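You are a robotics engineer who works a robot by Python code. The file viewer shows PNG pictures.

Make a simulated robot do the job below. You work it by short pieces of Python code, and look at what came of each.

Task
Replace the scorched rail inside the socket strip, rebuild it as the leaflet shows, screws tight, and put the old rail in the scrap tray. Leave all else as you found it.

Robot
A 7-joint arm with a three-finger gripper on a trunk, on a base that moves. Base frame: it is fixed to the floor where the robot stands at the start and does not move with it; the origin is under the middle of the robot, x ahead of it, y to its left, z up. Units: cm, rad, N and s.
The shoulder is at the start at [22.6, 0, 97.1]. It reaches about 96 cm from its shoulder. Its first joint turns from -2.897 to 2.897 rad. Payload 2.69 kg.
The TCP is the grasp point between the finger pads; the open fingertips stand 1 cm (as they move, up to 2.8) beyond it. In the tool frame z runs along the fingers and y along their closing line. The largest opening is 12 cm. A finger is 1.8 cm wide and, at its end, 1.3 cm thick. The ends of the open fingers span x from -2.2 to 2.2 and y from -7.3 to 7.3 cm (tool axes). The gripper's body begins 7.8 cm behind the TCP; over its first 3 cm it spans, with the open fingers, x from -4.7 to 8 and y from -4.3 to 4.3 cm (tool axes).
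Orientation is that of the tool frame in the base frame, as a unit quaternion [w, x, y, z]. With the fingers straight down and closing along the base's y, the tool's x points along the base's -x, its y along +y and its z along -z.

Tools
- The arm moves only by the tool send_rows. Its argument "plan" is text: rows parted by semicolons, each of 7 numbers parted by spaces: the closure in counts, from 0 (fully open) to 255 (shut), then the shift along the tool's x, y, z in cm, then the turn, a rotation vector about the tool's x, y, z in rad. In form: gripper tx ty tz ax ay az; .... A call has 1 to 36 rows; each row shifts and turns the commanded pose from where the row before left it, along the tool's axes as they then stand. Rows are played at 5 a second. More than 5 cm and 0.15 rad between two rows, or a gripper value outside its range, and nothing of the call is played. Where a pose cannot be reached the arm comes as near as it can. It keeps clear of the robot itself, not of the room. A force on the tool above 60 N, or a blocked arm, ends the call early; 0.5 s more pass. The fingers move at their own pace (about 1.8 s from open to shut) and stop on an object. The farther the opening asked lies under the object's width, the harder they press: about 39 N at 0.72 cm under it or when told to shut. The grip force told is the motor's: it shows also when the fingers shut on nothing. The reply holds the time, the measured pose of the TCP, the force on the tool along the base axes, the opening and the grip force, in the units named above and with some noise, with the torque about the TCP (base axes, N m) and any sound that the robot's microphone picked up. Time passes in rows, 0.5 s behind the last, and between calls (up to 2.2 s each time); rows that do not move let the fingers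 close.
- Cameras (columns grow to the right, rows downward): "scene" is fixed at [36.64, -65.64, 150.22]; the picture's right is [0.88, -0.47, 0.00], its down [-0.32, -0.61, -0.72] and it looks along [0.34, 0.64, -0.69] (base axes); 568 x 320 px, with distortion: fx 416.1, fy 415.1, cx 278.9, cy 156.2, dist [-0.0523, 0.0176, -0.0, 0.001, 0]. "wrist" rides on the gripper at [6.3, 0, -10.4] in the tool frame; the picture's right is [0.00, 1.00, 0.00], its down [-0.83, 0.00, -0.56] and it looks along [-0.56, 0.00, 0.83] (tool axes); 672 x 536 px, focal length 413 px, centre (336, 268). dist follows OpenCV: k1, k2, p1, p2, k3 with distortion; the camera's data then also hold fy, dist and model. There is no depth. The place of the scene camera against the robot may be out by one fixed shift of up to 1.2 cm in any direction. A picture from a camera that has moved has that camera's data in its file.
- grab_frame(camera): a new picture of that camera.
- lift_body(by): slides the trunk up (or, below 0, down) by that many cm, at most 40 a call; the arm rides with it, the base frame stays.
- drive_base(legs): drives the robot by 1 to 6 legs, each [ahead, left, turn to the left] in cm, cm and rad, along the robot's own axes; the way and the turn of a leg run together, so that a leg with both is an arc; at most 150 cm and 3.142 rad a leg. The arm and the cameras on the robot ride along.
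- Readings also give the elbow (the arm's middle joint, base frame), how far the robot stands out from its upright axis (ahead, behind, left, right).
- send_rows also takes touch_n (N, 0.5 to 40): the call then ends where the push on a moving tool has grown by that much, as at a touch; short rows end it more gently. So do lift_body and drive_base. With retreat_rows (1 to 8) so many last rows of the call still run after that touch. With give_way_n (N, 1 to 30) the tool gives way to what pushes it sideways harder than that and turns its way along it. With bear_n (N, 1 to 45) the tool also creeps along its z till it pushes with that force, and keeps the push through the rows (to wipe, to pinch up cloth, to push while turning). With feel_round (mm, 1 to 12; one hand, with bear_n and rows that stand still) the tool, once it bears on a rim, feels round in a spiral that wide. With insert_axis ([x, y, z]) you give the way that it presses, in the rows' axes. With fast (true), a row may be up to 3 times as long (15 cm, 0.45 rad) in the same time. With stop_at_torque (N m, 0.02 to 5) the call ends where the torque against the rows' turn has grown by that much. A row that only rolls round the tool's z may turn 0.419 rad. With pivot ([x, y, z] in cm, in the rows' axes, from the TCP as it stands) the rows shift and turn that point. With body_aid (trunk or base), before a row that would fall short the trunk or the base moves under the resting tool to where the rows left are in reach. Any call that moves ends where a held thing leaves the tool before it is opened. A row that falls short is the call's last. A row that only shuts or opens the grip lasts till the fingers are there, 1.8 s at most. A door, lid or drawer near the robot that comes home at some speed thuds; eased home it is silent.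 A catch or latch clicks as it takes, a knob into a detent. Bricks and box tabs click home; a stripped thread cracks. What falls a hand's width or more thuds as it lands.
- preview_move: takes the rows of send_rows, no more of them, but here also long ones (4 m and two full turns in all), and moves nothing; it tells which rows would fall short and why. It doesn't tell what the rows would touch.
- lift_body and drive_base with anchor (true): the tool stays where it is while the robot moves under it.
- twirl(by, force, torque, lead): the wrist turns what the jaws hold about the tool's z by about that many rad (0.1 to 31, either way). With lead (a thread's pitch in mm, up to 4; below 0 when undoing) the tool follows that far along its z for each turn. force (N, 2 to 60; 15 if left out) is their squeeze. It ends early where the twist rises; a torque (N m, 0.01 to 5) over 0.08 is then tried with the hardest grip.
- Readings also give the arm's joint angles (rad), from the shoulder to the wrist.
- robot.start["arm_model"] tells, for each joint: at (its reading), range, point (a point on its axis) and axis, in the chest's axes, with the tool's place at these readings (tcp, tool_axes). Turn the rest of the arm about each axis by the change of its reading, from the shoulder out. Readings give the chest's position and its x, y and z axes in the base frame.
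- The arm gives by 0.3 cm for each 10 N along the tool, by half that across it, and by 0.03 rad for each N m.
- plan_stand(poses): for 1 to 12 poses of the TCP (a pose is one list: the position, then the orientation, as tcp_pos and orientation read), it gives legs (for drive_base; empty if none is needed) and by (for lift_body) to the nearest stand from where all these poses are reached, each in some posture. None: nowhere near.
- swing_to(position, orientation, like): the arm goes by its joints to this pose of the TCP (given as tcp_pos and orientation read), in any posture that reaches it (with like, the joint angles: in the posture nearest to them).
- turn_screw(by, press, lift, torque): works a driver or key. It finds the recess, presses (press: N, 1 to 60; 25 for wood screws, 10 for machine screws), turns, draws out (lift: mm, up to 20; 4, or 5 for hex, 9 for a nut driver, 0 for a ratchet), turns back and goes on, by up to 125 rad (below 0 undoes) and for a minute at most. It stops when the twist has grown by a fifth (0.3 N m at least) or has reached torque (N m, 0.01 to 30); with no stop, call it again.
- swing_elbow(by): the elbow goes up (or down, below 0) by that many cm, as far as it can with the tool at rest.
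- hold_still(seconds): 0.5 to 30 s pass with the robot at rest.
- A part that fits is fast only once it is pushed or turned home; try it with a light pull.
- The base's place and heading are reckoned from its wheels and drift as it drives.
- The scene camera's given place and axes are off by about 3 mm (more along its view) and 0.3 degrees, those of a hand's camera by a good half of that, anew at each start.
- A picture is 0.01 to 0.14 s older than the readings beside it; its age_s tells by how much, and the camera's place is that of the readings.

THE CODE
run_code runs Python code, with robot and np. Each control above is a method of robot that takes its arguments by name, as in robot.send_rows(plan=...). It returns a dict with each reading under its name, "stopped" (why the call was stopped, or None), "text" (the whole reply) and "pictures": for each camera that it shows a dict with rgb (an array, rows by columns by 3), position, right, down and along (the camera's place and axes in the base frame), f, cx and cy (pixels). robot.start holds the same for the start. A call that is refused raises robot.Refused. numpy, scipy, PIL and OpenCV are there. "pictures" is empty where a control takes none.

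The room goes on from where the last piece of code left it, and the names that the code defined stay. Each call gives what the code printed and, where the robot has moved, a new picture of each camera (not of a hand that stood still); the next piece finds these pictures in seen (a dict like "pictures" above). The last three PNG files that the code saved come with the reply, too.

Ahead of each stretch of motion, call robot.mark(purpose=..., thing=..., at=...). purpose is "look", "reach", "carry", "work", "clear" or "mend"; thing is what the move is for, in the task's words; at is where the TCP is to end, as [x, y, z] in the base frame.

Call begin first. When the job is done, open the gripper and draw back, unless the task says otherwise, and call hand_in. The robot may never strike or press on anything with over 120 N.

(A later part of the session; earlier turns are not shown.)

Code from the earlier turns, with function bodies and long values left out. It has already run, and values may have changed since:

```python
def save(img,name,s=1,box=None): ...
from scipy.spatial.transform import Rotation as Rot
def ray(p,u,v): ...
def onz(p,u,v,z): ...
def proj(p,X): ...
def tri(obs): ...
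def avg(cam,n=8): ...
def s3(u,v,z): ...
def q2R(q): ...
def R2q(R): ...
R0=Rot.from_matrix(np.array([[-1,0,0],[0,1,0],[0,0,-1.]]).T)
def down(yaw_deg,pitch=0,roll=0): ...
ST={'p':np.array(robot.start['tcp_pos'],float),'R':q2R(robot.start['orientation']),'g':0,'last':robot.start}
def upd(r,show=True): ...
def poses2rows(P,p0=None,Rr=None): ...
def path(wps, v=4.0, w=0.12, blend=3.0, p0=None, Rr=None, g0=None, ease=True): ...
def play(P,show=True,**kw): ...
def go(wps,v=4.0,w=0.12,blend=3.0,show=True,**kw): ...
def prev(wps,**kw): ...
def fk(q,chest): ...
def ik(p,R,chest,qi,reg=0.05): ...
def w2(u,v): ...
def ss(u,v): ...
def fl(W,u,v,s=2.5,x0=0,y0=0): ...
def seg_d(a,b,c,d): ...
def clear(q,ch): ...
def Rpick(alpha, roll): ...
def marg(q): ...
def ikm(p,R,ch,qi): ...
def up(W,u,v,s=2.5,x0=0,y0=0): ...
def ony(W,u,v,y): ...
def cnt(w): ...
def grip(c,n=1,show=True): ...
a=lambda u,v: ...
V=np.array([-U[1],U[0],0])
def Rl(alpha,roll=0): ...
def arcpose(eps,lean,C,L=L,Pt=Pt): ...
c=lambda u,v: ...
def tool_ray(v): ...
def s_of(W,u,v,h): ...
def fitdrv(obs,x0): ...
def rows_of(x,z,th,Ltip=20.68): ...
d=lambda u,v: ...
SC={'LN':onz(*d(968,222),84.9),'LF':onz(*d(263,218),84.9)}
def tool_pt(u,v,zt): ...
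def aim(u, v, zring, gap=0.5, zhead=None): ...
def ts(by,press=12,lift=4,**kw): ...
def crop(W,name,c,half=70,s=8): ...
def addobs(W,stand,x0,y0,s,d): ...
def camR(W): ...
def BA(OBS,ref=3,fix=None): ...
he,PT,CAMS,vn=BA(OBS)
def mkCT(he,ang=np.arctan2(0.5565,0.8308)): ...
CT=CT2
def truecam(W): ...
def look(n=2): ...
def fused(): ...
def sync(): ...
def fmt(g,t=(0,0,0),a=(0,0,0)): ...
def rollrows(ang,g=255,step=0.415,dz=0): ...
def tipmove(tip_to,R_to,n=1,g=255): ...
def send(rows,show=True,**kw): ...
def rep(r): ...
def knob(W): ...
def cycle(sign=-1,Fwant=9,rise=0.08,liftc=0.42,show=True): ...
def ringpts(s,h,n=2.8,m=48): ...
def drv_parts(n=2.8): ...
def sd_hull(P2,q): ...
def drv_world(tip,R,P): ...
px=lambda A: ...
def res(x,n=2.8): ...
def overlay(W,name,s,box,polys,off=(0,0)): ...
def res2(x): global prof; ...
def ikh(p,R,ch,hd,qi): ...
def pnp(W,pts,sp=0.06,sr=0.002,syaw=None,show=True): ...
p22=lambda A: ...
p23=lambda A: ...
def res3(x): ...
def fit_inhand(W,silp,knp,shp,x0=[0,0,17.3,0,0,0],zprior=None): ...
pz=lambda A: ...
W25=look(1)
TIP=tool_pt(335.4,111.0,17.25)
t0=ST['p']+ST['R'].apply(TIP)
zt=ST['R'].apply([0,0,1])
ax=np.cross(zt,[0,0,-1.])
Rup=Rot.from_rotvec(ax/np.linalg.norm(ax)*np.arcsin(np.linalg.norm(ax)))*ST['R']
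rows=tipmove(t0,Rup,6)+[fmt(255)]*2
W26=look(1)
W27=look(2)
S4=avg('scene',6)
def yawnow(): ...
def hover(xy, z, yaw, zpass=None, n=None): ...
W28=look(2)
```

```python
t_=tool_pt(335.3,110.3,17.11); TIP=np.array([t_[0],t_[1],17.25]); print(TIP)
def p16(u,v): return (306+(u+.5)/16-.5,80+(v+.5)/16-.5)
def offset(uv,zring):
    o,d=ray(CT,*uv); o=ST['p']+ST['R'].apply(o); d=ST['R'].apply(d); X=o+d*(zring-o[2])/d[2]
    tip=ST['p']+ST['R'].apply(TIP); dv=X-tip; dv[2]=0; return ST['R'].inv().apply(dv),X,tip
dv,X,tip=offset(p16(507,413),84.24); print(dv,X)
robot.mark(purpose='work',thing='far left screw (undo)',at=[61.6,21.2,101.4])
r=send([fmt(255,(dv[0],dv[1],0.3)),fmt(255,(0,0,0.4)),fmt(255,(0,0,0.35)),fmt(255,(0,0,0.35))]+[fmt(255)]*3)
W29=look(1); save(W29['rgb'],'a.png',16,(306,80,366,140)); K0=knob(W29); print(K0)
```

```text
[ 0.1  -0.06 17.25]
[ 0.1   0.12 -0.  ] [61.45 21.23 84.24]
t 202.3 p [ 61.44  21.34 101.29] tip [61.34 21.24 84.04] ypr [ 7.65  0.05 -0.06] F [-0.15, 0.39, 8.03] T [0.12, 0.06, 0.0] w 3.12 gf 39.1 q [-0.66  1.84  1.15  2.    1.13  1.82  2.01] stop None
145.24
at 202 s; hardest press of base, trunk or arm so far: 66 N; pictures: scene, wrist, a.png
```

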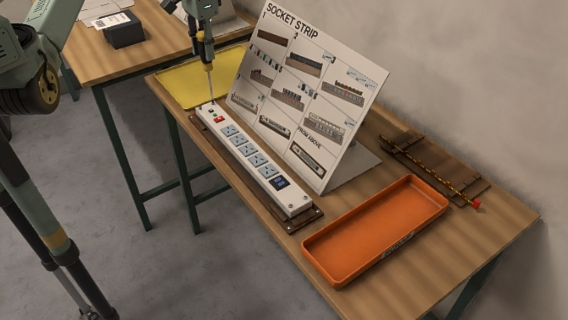

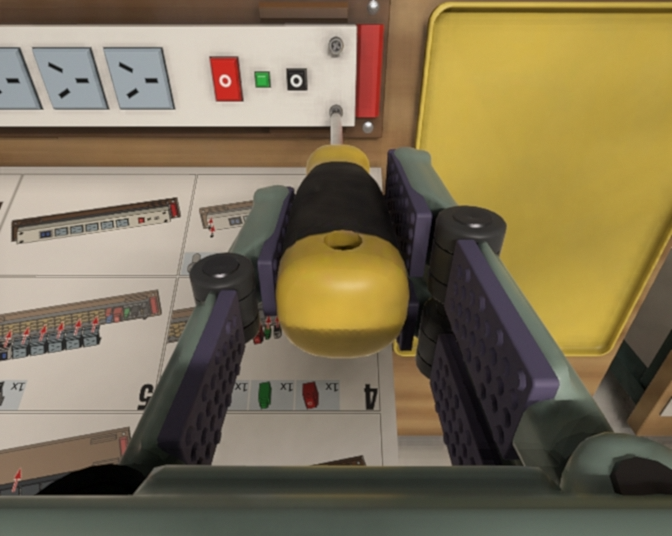

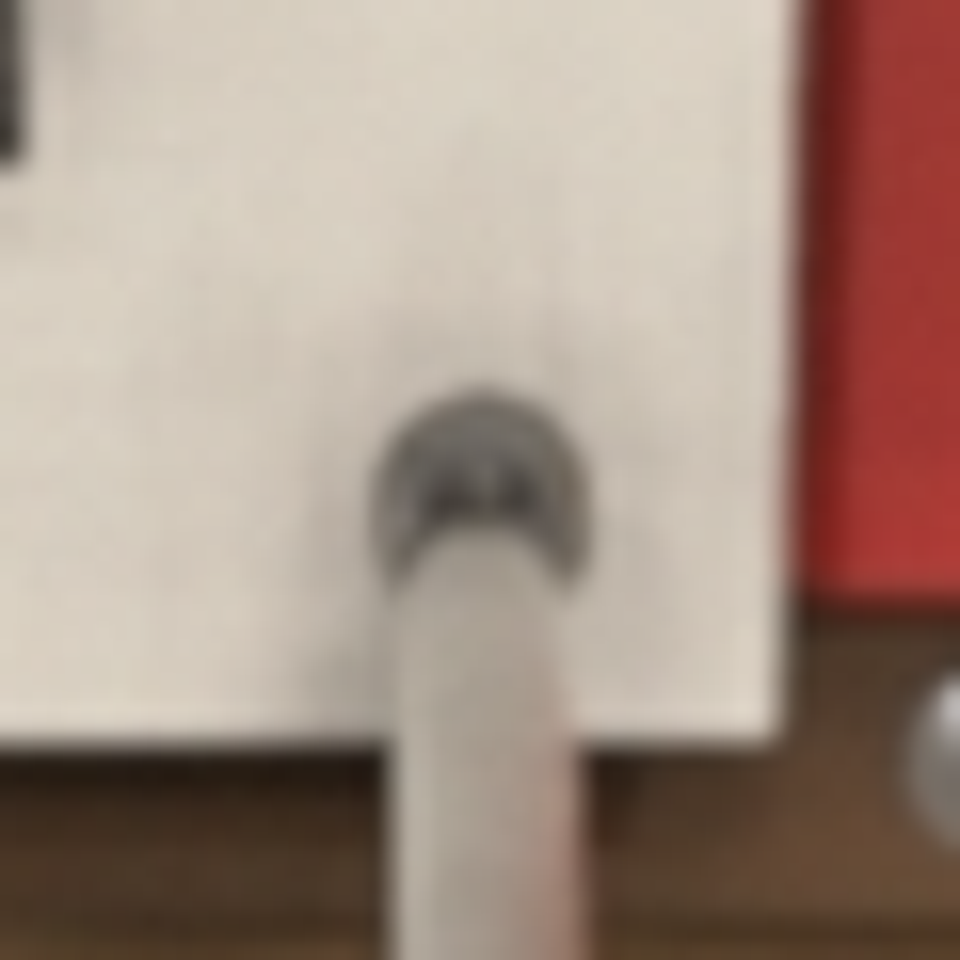

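```python
t_=tool_pt(335.5,110.7,17.11); TIP=np.array([t_[0],t_[1],17.25]); print(TIP)
tot=0
for i,da in enumerate([0.14,0.14,0.2,0.3,0.4]):
    n=max(1,int(round(da/0.1)))
    r=send(([fmt(255,(0,0,0.15))] if i==0 else [])+[fmt(255,a=(0,0,-da/n))]*n,show=False,pivot=list(TIP)); tot+=da
    print(round(tot,2),'yaw',round(yawnow(),1),'T',r['torque'],'F',r['wrist_force'],'w',r['gripper_width'],'tipz',round(ST['p'][2]-17.25,2),'knob',knob(look(1)),r['stopped'])
    if r['stopped'] or r['gripper_width']>3.25 or abs(r['torque'][2])>0.8: break
W=look(1); save(W['rgb'],'a.png',16,(306,80,366,140))
```

```text
[ 0.07 -0.05 17.25]
0.14 yaw 15.6 T [-0.03, 0.02, -0.06] F [-1.2, 1.0, 13.2] w 3.12 tipz 84.1 knob 145.19 None
0.28 yaw 23.3 T [0.08, 0.23, 0.0] F [-0.9, 0.9, 12.1] w 3.12 tipz 84.09 knob 145.28 None
0.48 yaw 34.9 T [0.02, 0.11, -0.05] F [-0.9, 0.3, 11.7] w 3.12 tipz 83.97 knob 145.48 None
0.78 yaw 52.2 T [0.04, 0.09, -0.01] F [-0.3, -0.1, 12.0] w 3.12 tipz 84.0 knob 145.37 None
1.18 yaw 75.1 T [-0.03, 0.13, -0.01] F [0.6, -0.5, 13.8] w 3.12 tipz 84.02 knob 145.64 None
at 207 s; hardest press of base, trunk or arm so far: 66 N; pictures: scene, wrist, a.png
```

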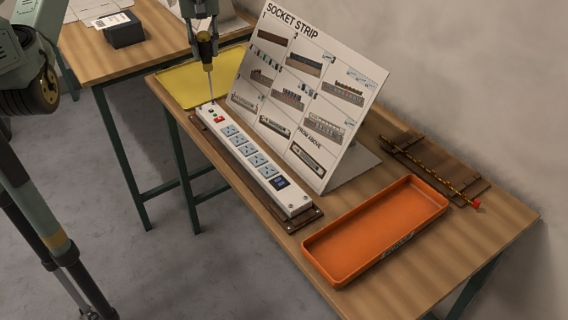

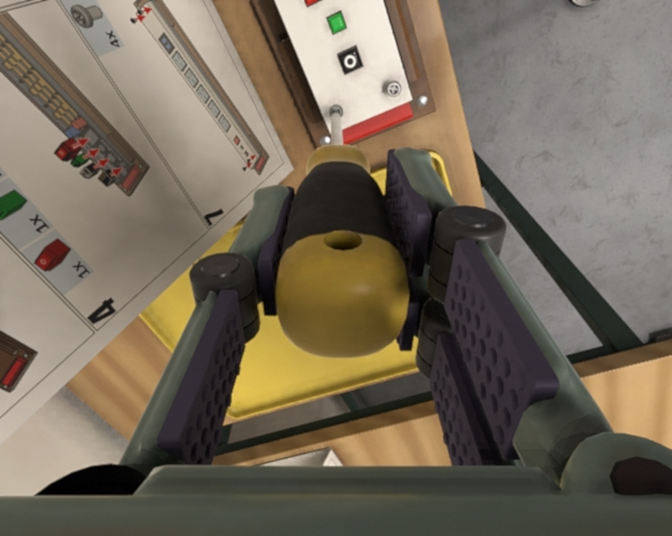

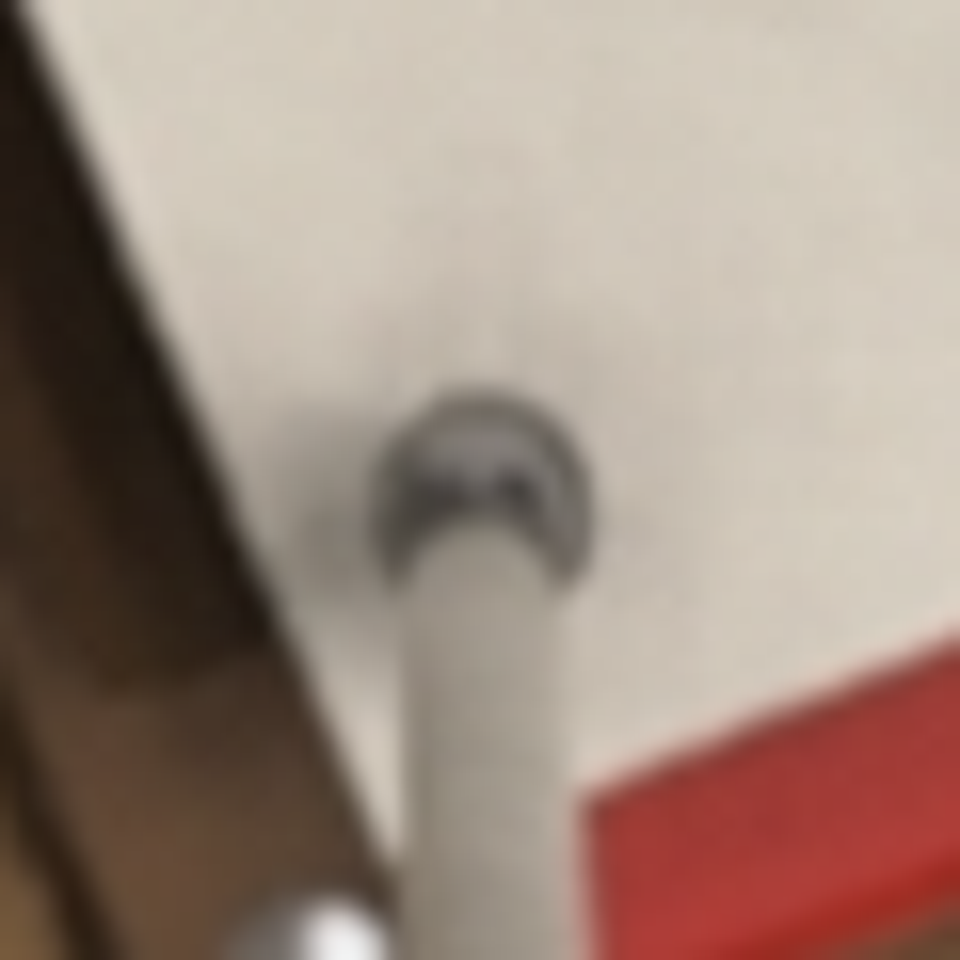

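```python
CZ=0.044
SS={'zc':0.0}
def Fz(r): return r.get('mean force',r['wrist_force'])[2]+0.7
def work(ang,dz,tq=0.3):
    r=send(rollrows(ang,dz=dz)+[fmt(255)]*3,show=False,pivot=list(TIP),stop_at_torque=tq); SS['zc']-=dz
    return r
def back(ang,Fnow,Fwant,liftc=0.45):
    upz=liftc+CZ*max(Fnow,0); dn=liftc+CZ*Fwant; SS['zc']+=upz-dn
    rows=[fmt(255,(0,0,-upz*0.6)),fmt(255,(0,0,-upz*0.4))]+rollrows(ang)+[fmt(255,(0,0,dn*0.5)),fmt(255,(0,0,dn*0.5))]+[fmt(255)]*3
    return send(rows,show=False,pivot=list(TIP))
def say(tag,r):
    k=knob(look(1)); tip=ST['p']+ST['R'].apply(TIP)
    print(tag,'t',r['time_s'],'tip',tip,'F',np.array(r.get('mean force',r['wrist_force'])),'h %.3f'%(SS['zc']+CZ*Fz(r)),'T',r['torque'],'w',r['gripper_width'],'knob',k,'q',np.array(r['joint angles'])[[0,1,6]],r['stopped'] or '',[l for l in r['text'].split('\n') if 'sound' in l or 'heard' in l or 'leant' in l] or '')
    return k
def strokes(n,sign=-1,Fwant=6,rise=0.06,tq=0.3,stop_flat=False):
    r=ST['last']; hs=[]
    for i in range(n):
        r=back(-sign*4.712,Fz(r),Fwant); k=say(' seat',r)
        if r['stopped'] or abs(k-K0)>1.2 or Fz(r)>Fwant+4.5 or Fz(r)<1.5: print('CHECK'); return False
        r=work(sign*4.712,sign*rise,tq); k=say('  end',r)
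        if r['stopped'] or abs(k-K0)>1.2: print('CHECK'); return False
    return True
SS['zc']=-CZ*13.2
r=work(-3.53,-0.2); say('end',r)
strokes(4)
W=look(1); save(W['rgb'],'a.png',16,(306,80,366,140))
```

```text
end t 209.3 tip [61.56 21.24 84.1 ] F [-0.23  0.44  9.81] h 0.082 T [0.08, 0.03, -0.05] w 3.12 knob 144.96 q [-0.72  2.   -2.62]  
 seat t 213.2 tip [61.34 21.22 84.11] F [-0.1  -0.04  5.96] h 0.111 T [0.06, 0.04, 0.0] w 3.12 knob 145.2 q [-0.65  1.84  2.02]  
  end t 216.3 tip [61.45 21.28 84.17] F [-0.03  0.08  3.44] h 0.060 T [0.03, -0.05, 0.01] w 3.12 knob 144.9 q [-0.71  1.98 -2.64]  
 seat t 220.2 tip [61.42 21.21 84.23] F [0.09 0.07 4.86] h 0.040 T [0.08, 0.04, -0.02] w 3.12 knob 145.19 q [-0.67  1.88  2.03]  
  end t 223.3 tip [61.52 21.34 84.21] F [1.13 0.1  3.05] h 0.021 T [0.02, -0.14, 0.0] w 3.12 knob 144.78 q [-0.73  2.02 -2.62]  
 seat t 227.2 tip [61.38 21.29 84.22] F [-0.3   0.55  6.49] h 0.073 T [0.02, 0.04, 0.0] w 3.12 knob 145.12 q [-0.66  1.85  2.02]  
  end t 230.3 tip [61.55 21.27 84.32] F [ 0.22 -0.18  4.72] h 0.055 T [-0.02, -0.05, -0.02] w 3.12 knob 144.75 q [-0.72  2.   -2.62]  
 seat t 234.2 tip [61.52 21.32 84.3 ] F [-0.9   0.43  6.47] h 0.107 T [0.08, 0.14, -0.04] w 3.12 knob 145.06 q [-0.67  1.9   2.04]  
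  end t 237.3 tip [61.62 21.26 84.28] F [0.49 0.36 5.27] h 0.114 T [0.08, 0.01, 0.04] w 3.12 knob 144.7 q [-0.72  2.   -2.62]
at 237 s; hardest press of base, trunk or arm so far: 66 N; pictures: scene, wrist, a.png
```

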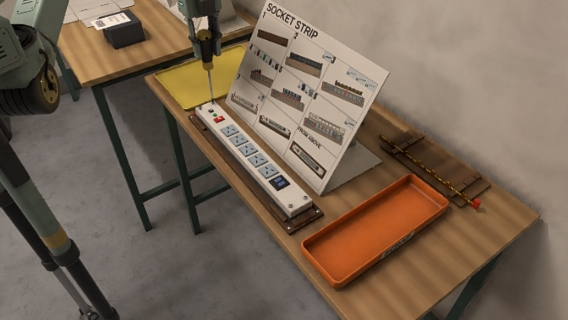

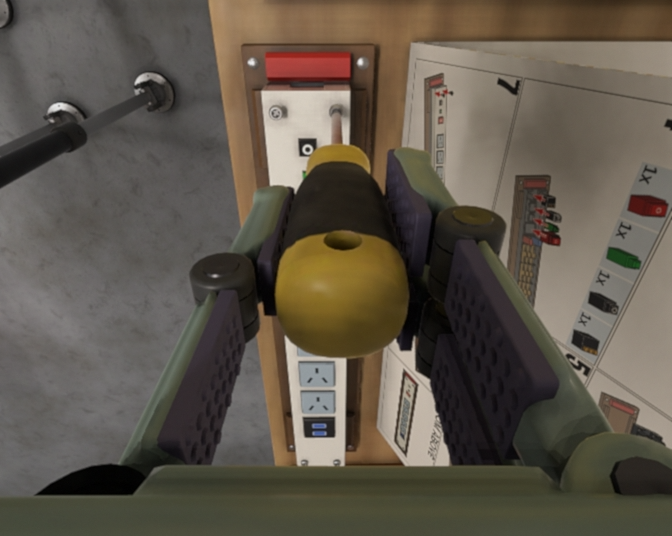

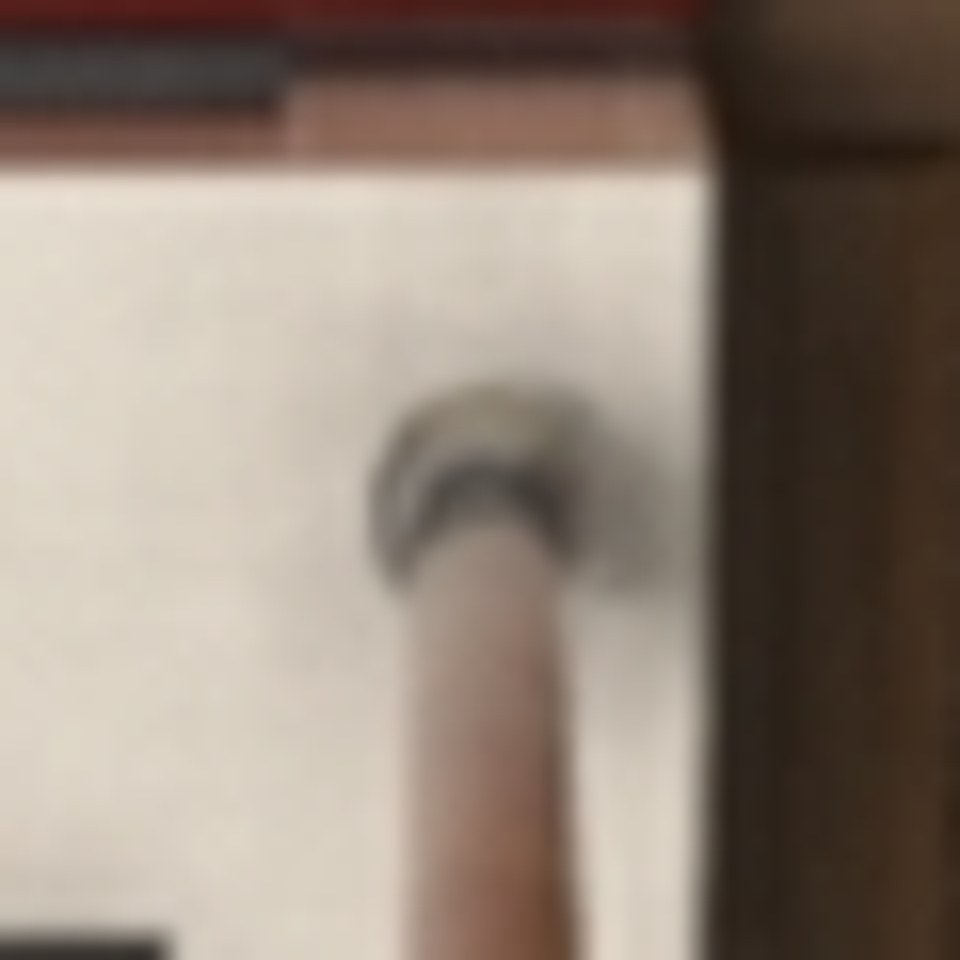

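```python
ok=strokes(3,Fwant=6,rise=0.04)
W=look(1); save(W['rgb'],'a.png',16,(306,80,366,140))
```

```text
seat t 241.2 tip [61.46 21.23 84.31] F [0.45 0.76 4.78] h 0.091 T [0.02, 0.02, 0.0] w 3.12 knob 145.05 q [-0.68  1.9   2.05]  
  end t 244.3 tip [61.58 21.24 84.43] F [-0.16 -0.18  5.16] h 0.148 T [-0.05, 0.07, -0.02] w 3.12 knob 144.72 q [-0.71  1.98 -2.62]  
 seat t 248.2 tip [61.43 21.31 84.43] F [-0.43  0.39  5.82] h 0.171 T [0.05, 0.07, -0.02] w 3.12 knob 145.03 q [-0.67  1.88  2.04]  
  end t 251.3 tip [61.51 21.27 84.51] F [ 0.37 -0.08  6.77] h 0.252 T [0.0, -0.01, 0.02] w 3.12 knob 144.7 q [-0.72  2.02 -2.61]  
 seat t 255.2 tip [61.41 21.26 84.43] F [-0.02  0.13  6.07] h 0.286 T [0.05, 0.04, 0.03] w 3.12 knob 145.04 q [-0.66  1.85  2.02]  
  end t 258.3 tip [61.52 21.18 84.52] F [ 0.21 -0.06  5.22] h 0.289 T [0.05, -0.01, -0.01] w 3.12 knob 144.69 q [-0.71  2.   -2.63]
at 258 s; hardest press of base, trunk or arm so far: 66 N; pictures: scene, wrist, a.png
```

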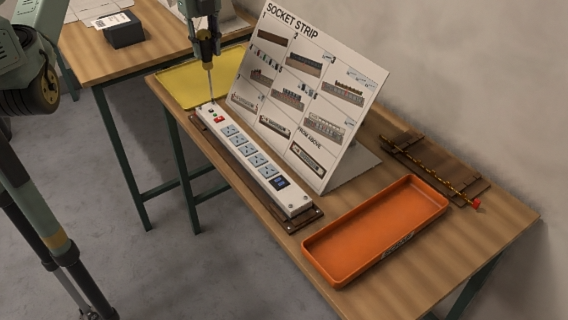

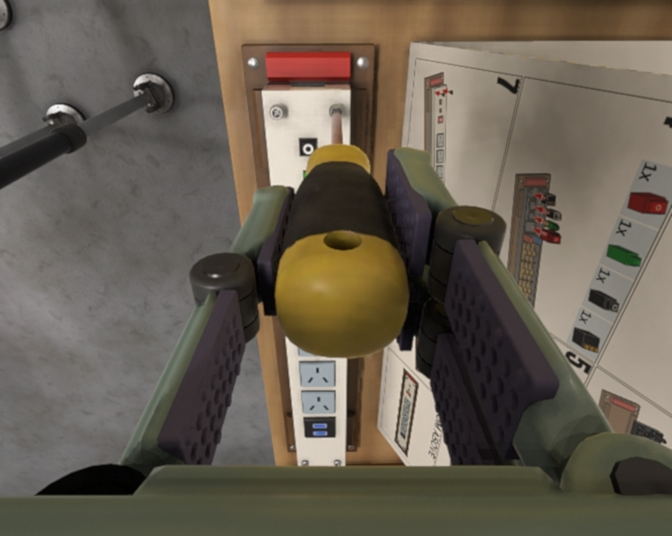

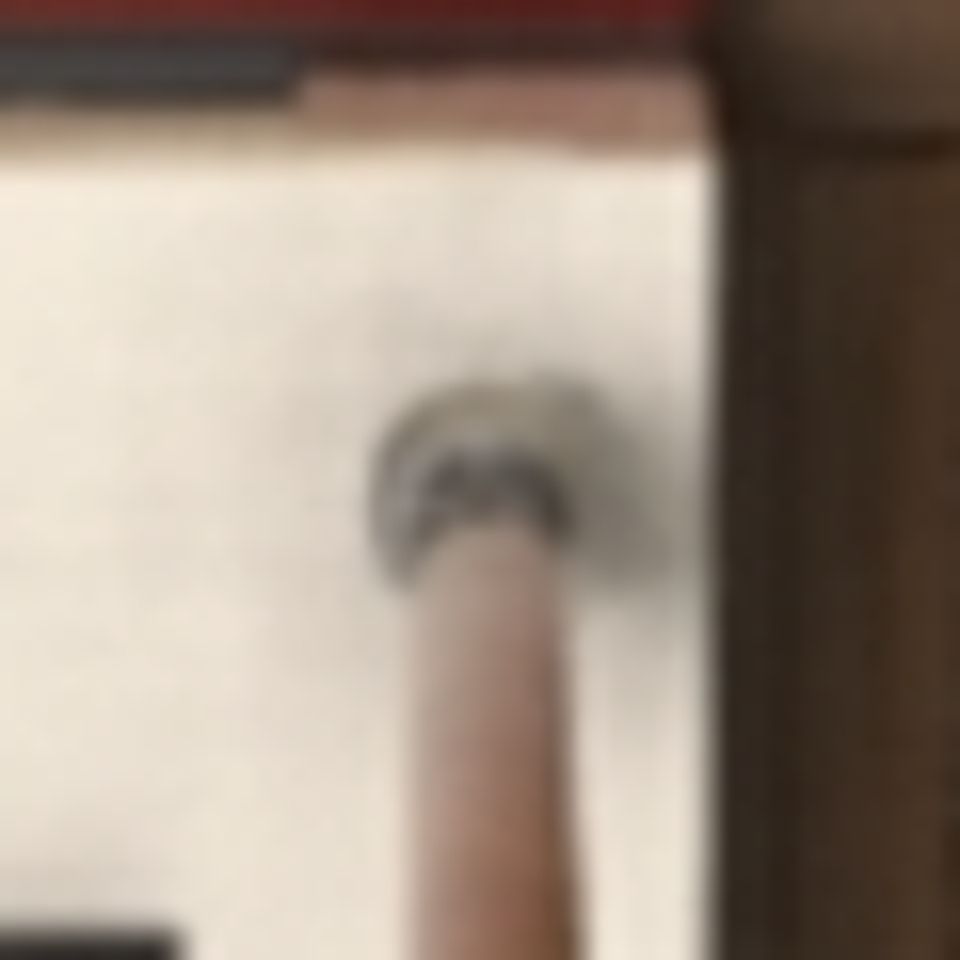

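```python
def slow(ang,dz=0,tq=0.15,step=0.14):
    r=send(rollrows(ang,dz=dz,step=step),show=False,pivot=list(TIP),stop_at_torque=tq); SS['zc']-=dz
    return r
r=back(4.712,Fz(ST['last']),5); say('seat',r)
r=slow(-4.712,-0.03); say('end',r); print(yawnow())
W=look(1); save(W['rgb'],'a.png',16,(306,80,366,140))
```

```text
seat t 262.2 tip [61.46 21.3  84.47] F [0.38 0.23 5.02] h 0.321 T [0.05, -0.02, 0.01] w 3.12 knob 144.99 q [-0.67  1.89  2.04]  
end t 269.4 tip [61.57 21.18 84.42] F [0.4 0.  5.1] h 0.354 T [0.05, -0.01, 0.02] w 3.12 knob 144.69 q [-0.73  2.03 -2.6 ]  
276.85869715632106
at 269 s; hardest press of base, trunk or arm so far: 66 N; pictures: scene, wrist, a.png
```

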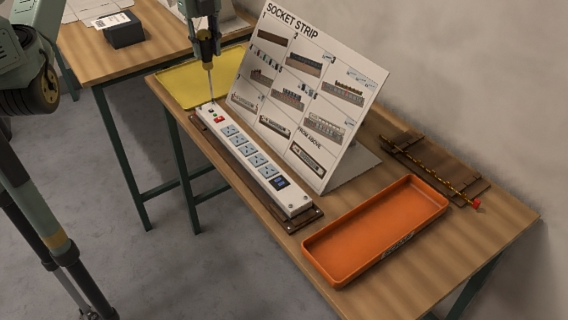

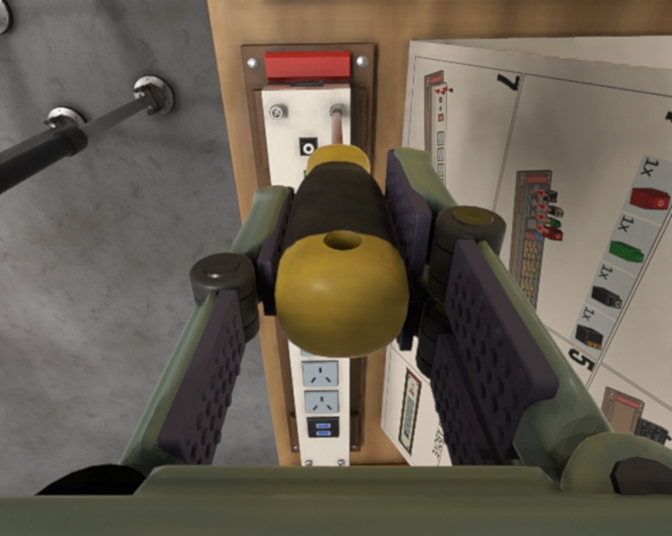

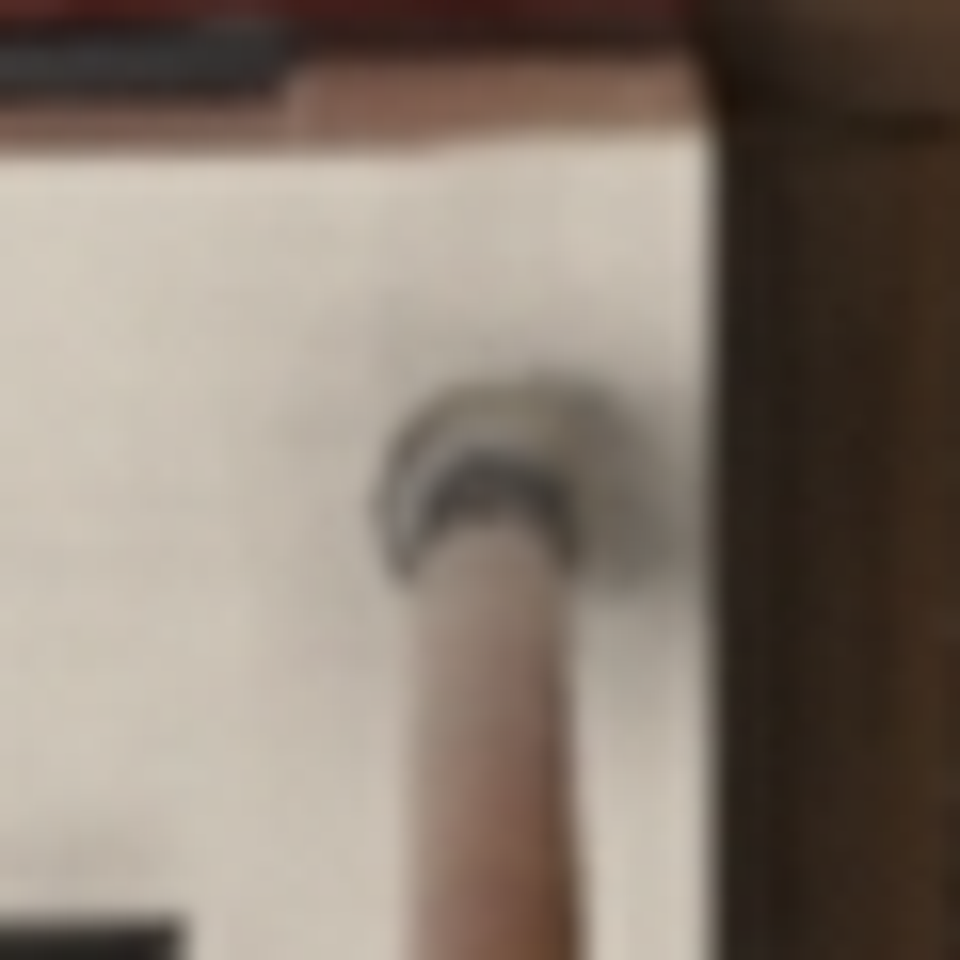

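```python
r=back(4.712,Fz(ST['last']),5); say('seat',r)
r=slow(-4.712,-0.03); say('end',r); print(yawnow())
W=look(1); save(W['rgb'],'a.png',16,(306,80,366,140))
```

```text
seat t 273.2 tip [61.45 21.22 84.44] F [ 0.15 -0.03  5.02] h 0.386 T [-0.03, 0.04, 0.03] w 3.12 knob 144.98 q [-0.66  1.86  2.03]  
end t 280.4 tip [61.41 21.22 84.44] F [0.7 0.2 5. ] h 0.415 T [0.01, -0.02, 0.0] w 3.12 knob 144.68 q [-0.72  2.01 -2.62]  
277.3041841675464
at 280 s; hardest press of base, trunk or arm so far: 66 N; pictures: scene, wrist, a.png
```

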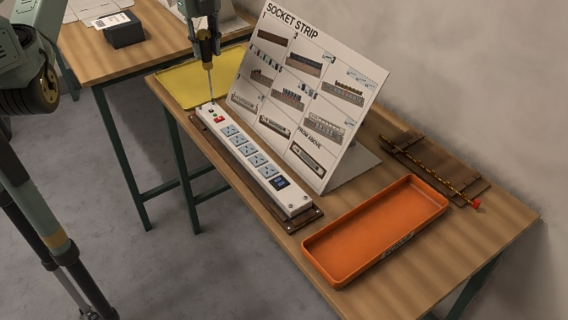

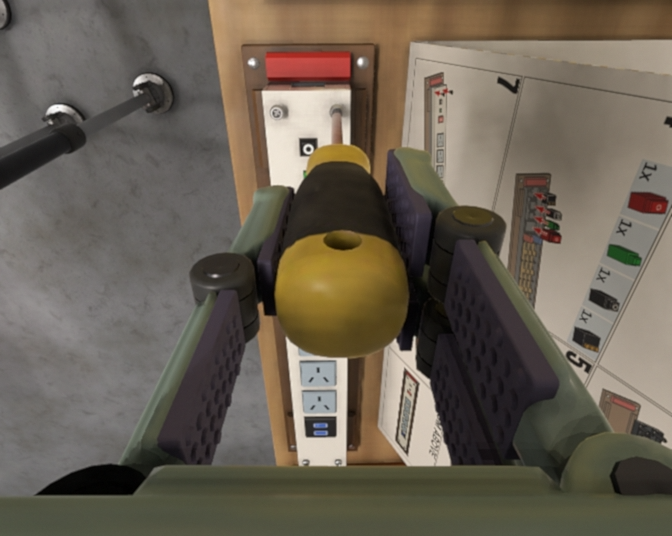

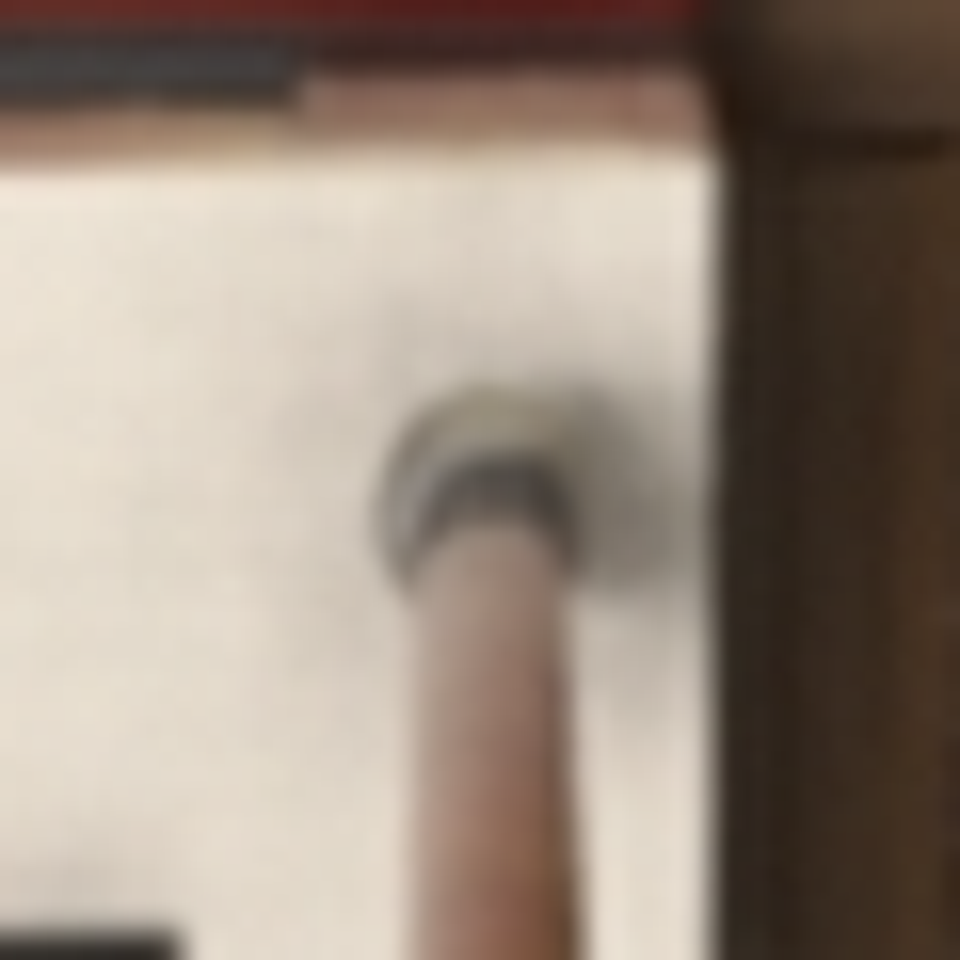

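```python
W=look(2); save(W['rgb'],'b.png',12,(285,425,365,475))
print(onz(W,307,463,84.3),onz(W,338,463,84.3),onz(W,277,111.5,84.65),onz(W,336,111,84.65))
LFc=np.array([61.5,21.24,84.24]); RF=LFc-39.7*V; print(RF)
robot.mark(purpose='reach',thing='far right screw',at=list(np.round(RF+[0,0,18.4],1)))
r=hover(RF,85.4,7.3,zpass=86.6)
W30=look(2); save(W30['rgb'],'a.png',16,(306,80,366,140))
```

```text
[ 63.26 -18.75  84.3 ] [ 66.89 -18.32  84.3 ] [57.79 20.71 84.65] [61.51 21.21 84.65]
[ 66.54 -18.14  84.24]
t 285.3 p [ 66.72 -18.15 102.46] tip [ 66.53 -18.15  85.21] ypr [7.4  0.39 0.25] F [-0.5, -0.1, -0.3] T [-0.01, -0.01, 0.02] w 3.12 gf 39.0 q [0.5  1.86 1.34 1.26 1.35 1.88 1.66] stop None
at 285 s; hardest press of base, trunk or arm so far: 66 N; pictures: scene, wrist, b.png, a.png
```

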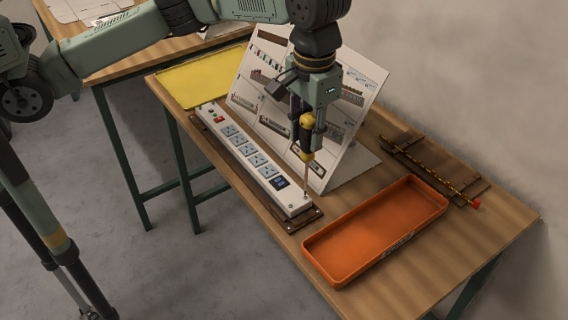

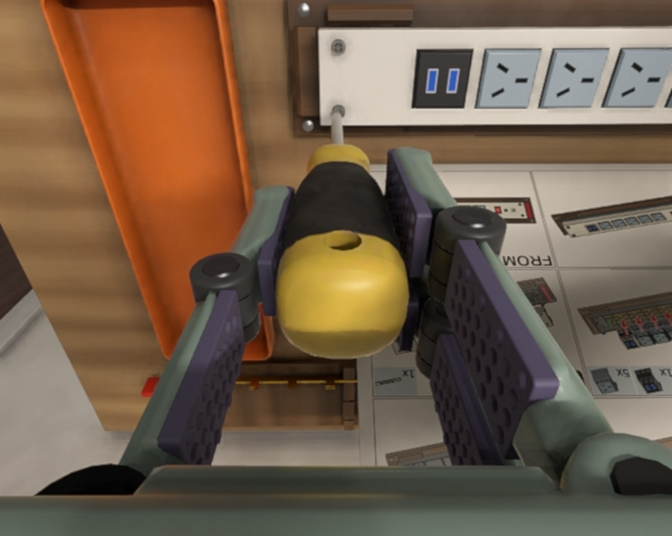

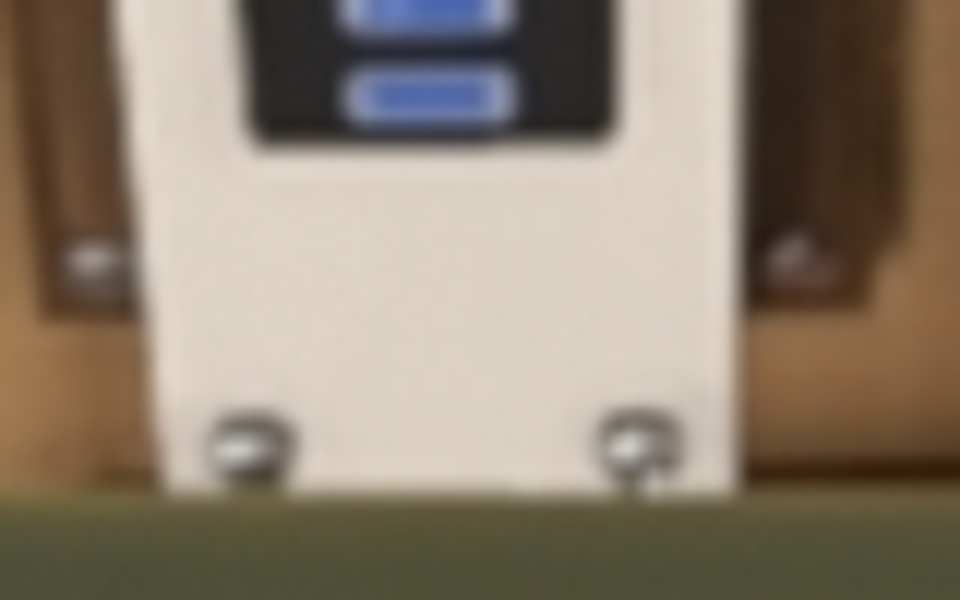

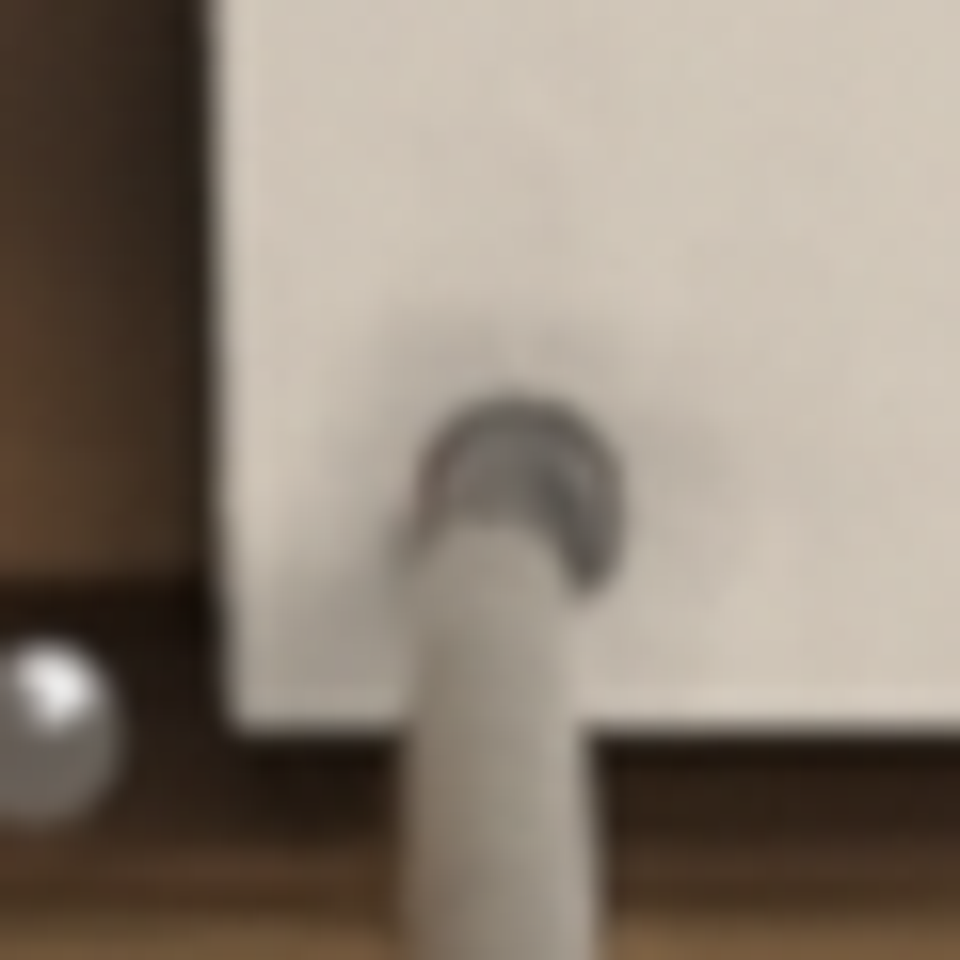

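```python
t_=tool_pt(336.1,110.6,17.11); TIP=np.array([t_[0],t_[1],17.25]); print(TIP)
dv,X,tip=offset(p16(520,508),84.24); print(dv,X); SC['RF']=X
print(offset((338,46.5),84.24)[1]); SC['RN']=offset((338,46.5),84.24)[1]
robot.mark(purpose='work',thing='far right screw (undo)',at=list(np.round(X+[0,0,17.1],1)))
def seat(dv,tipz,zseat,F=8):
    d=tipz-zseat+CZ*F
    return send([fmt(255,(dv[0],dv[1],max(0,d-1.15)+0.15))]+[fmt(255,(0,0,(d-max(0,d-1.15)-0.15)/3))]*3+[fmt(255)]*3,show=False)
r=seat(dv,tip[2],84.06); say('seat',r)
W=look(1); save(W['rgb'],'a.png',16,(306,80,366,140))
```

```text
[ 0.08 -0.01 17.25]
[-0.29  0.13 -0.  ] [ 66.79 -17.94  84.24]
[ 63.01 -18.44  84.24]
seat t 286.7 tip [ 66.8  -17.92  84.09] F [0.08 0.12 7.19] h 0.511 T [0.03, -0.01, -0.02] w 3.12 knob 144.97 q [0.48 1.84 1.65]
at 287 s; hardest press of base, trunk or arm so far: 66 N; pictures: scene, wrist, a.png
```

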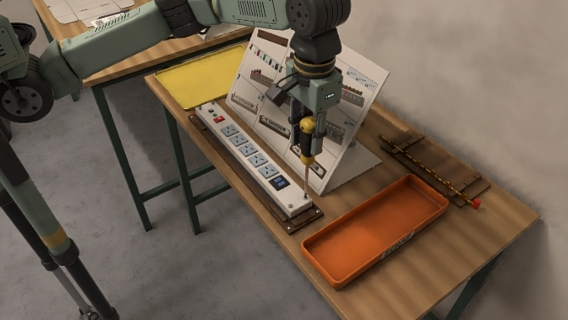

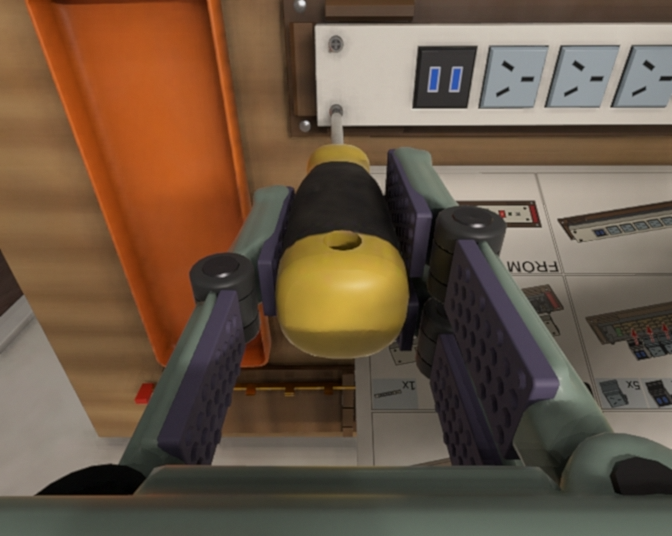

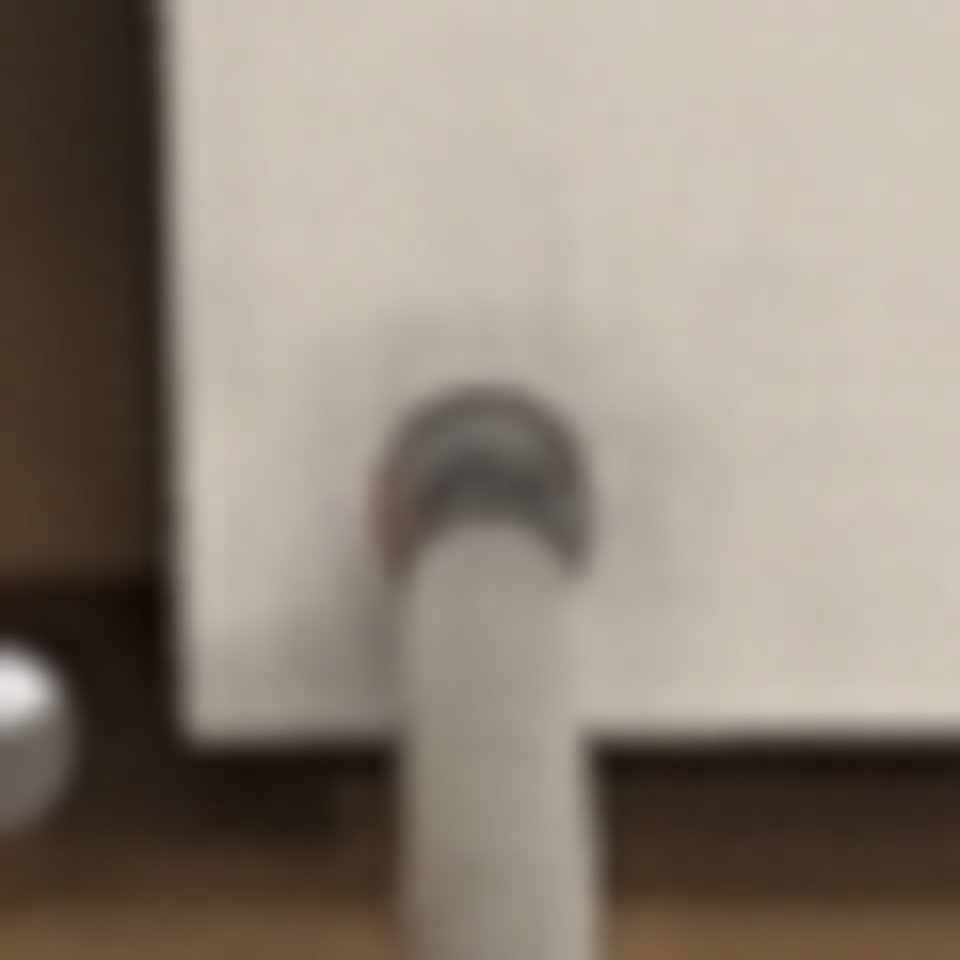

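```python
SS['zc']=-CZ*Fz(ST['last']); y0=yawnow()
r=send([fmt(255,a=(0,0,-a_)) for a_ in (0.03,0.03,0.03,0.04,0.06,0.1)],show=False,pivot=list(TIP),stop_at_torque=0.1); say('break',r); print(yawnow())
if not r['stopped']:
    r=work(-3.8,-0.04); say('end',r)
    ok=strokes(4,Fwant=6,rise=0.04)
W=look(1); save(W['rgb'],'a.png',16,(306,80,366,140))
```

```text
break t 288.7 tip [ 66.73 -18.    84.04] F [-1.3  0.6  6.1] h -0.048 T [0.12, 0.05, -0.03] w 3.12 knob 145.08 q [0.49 1.85 1.37]  
23.77987952033093
end t 291.3 tip [ 66.87 -18.03  84.03] F [ 0.61 -0.69  5.8 ] h -0.021 T [-0.1, -0.19, -0.01] w 3.12 knob 144.87 q [ 0.46  2.   -2.39]  
 seat t 295.2 tip [ 66.78 -17.97  84.05] F [0.5  0.22 6.09] h 0.014 T [0.02, -0.04, 0.03] w 3.12 knob 144.9 q [0.48 1.86 2.28]  
  end t 298.3 tip [ 66.84 -18.1   84.17] F [ 0.75 -0.63  7.84] h 0.131 T [-0.05, -0.19, 0.02] w 3.12 knob 144.88 q [ 0.47  2.03 -2.38]  
 seat t 302.2 tip [ 66.7  -17.89  84.17] F [ 0.19 -0.2   4.27] h 0.085 T [0.04, -0.01, -0.02] w 3.12 knob 149.18 q [0.49 1.85 2.28]  
CHECK
at 302 s; hardest press of base, trunk or arm so far: 66 N; pictures: scene, wrist, a.png
```

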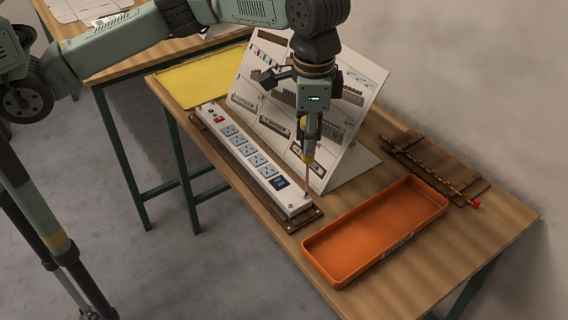

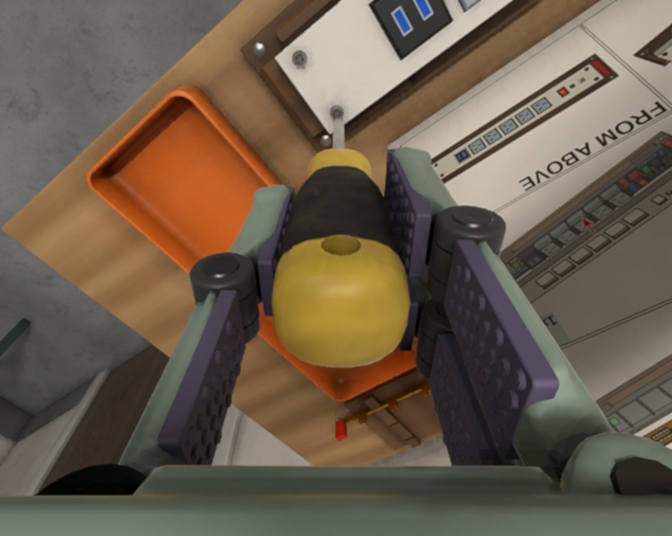

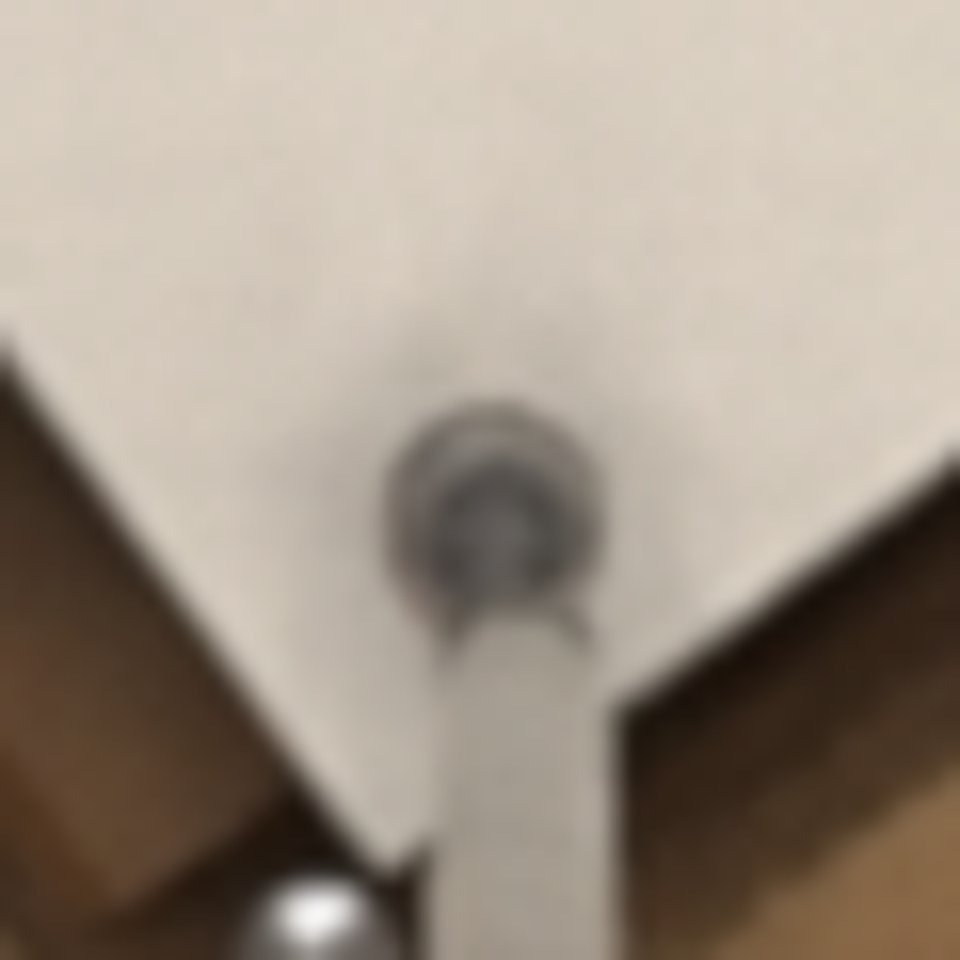

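```python
W31=look(3); save(W31['rgb'],'a.png',3,(236,0,436,400)); save(W30['rgb'],'b.png',3,(236,0,436,400)); print(ST['last']['text'])
```

```text
time_s: 302.2
tcp_pos: [66.66, -17.84, 101.47]
orientation: [-0.002, 0.246, 0.969, 0.0]
wrist_force: [-1.0, -0.5, 4.3]
mean force: [0.19, -0.2, 4.27]
torque: [0.04, -0.01, -0.02]
gripper_width: 3.12
grip_force: 38.5
joint angles: [0.487, 1.855, 1.354, 1.274, 1.349, 1.855, 2.276]
elbow: [56.15, 14.97, 113.98]
joints allow a turn about the tool's z of: [0.698, -5.411]
trunk travel left (down, up): [-61.1, 0.2]
robot x, y, heading: [2.11, 9.03, 0.46]
stands out: [58.1, 30.6, 30.6, 58.0]
chest position: [13.09, 14.69, 103.27]
chest axes: [[0.8953, 0.4456, 0.0002], [-0.4456, 0.8953, -0.0003], [-0.0004, 0.0002, 1.0]]
hardest press of base, trunk or arm so far: 66 N
stops so far: 1
at 302 s; hardest press of base, trunk or arm so far: 66 N; pictures: a.png, b.png
```

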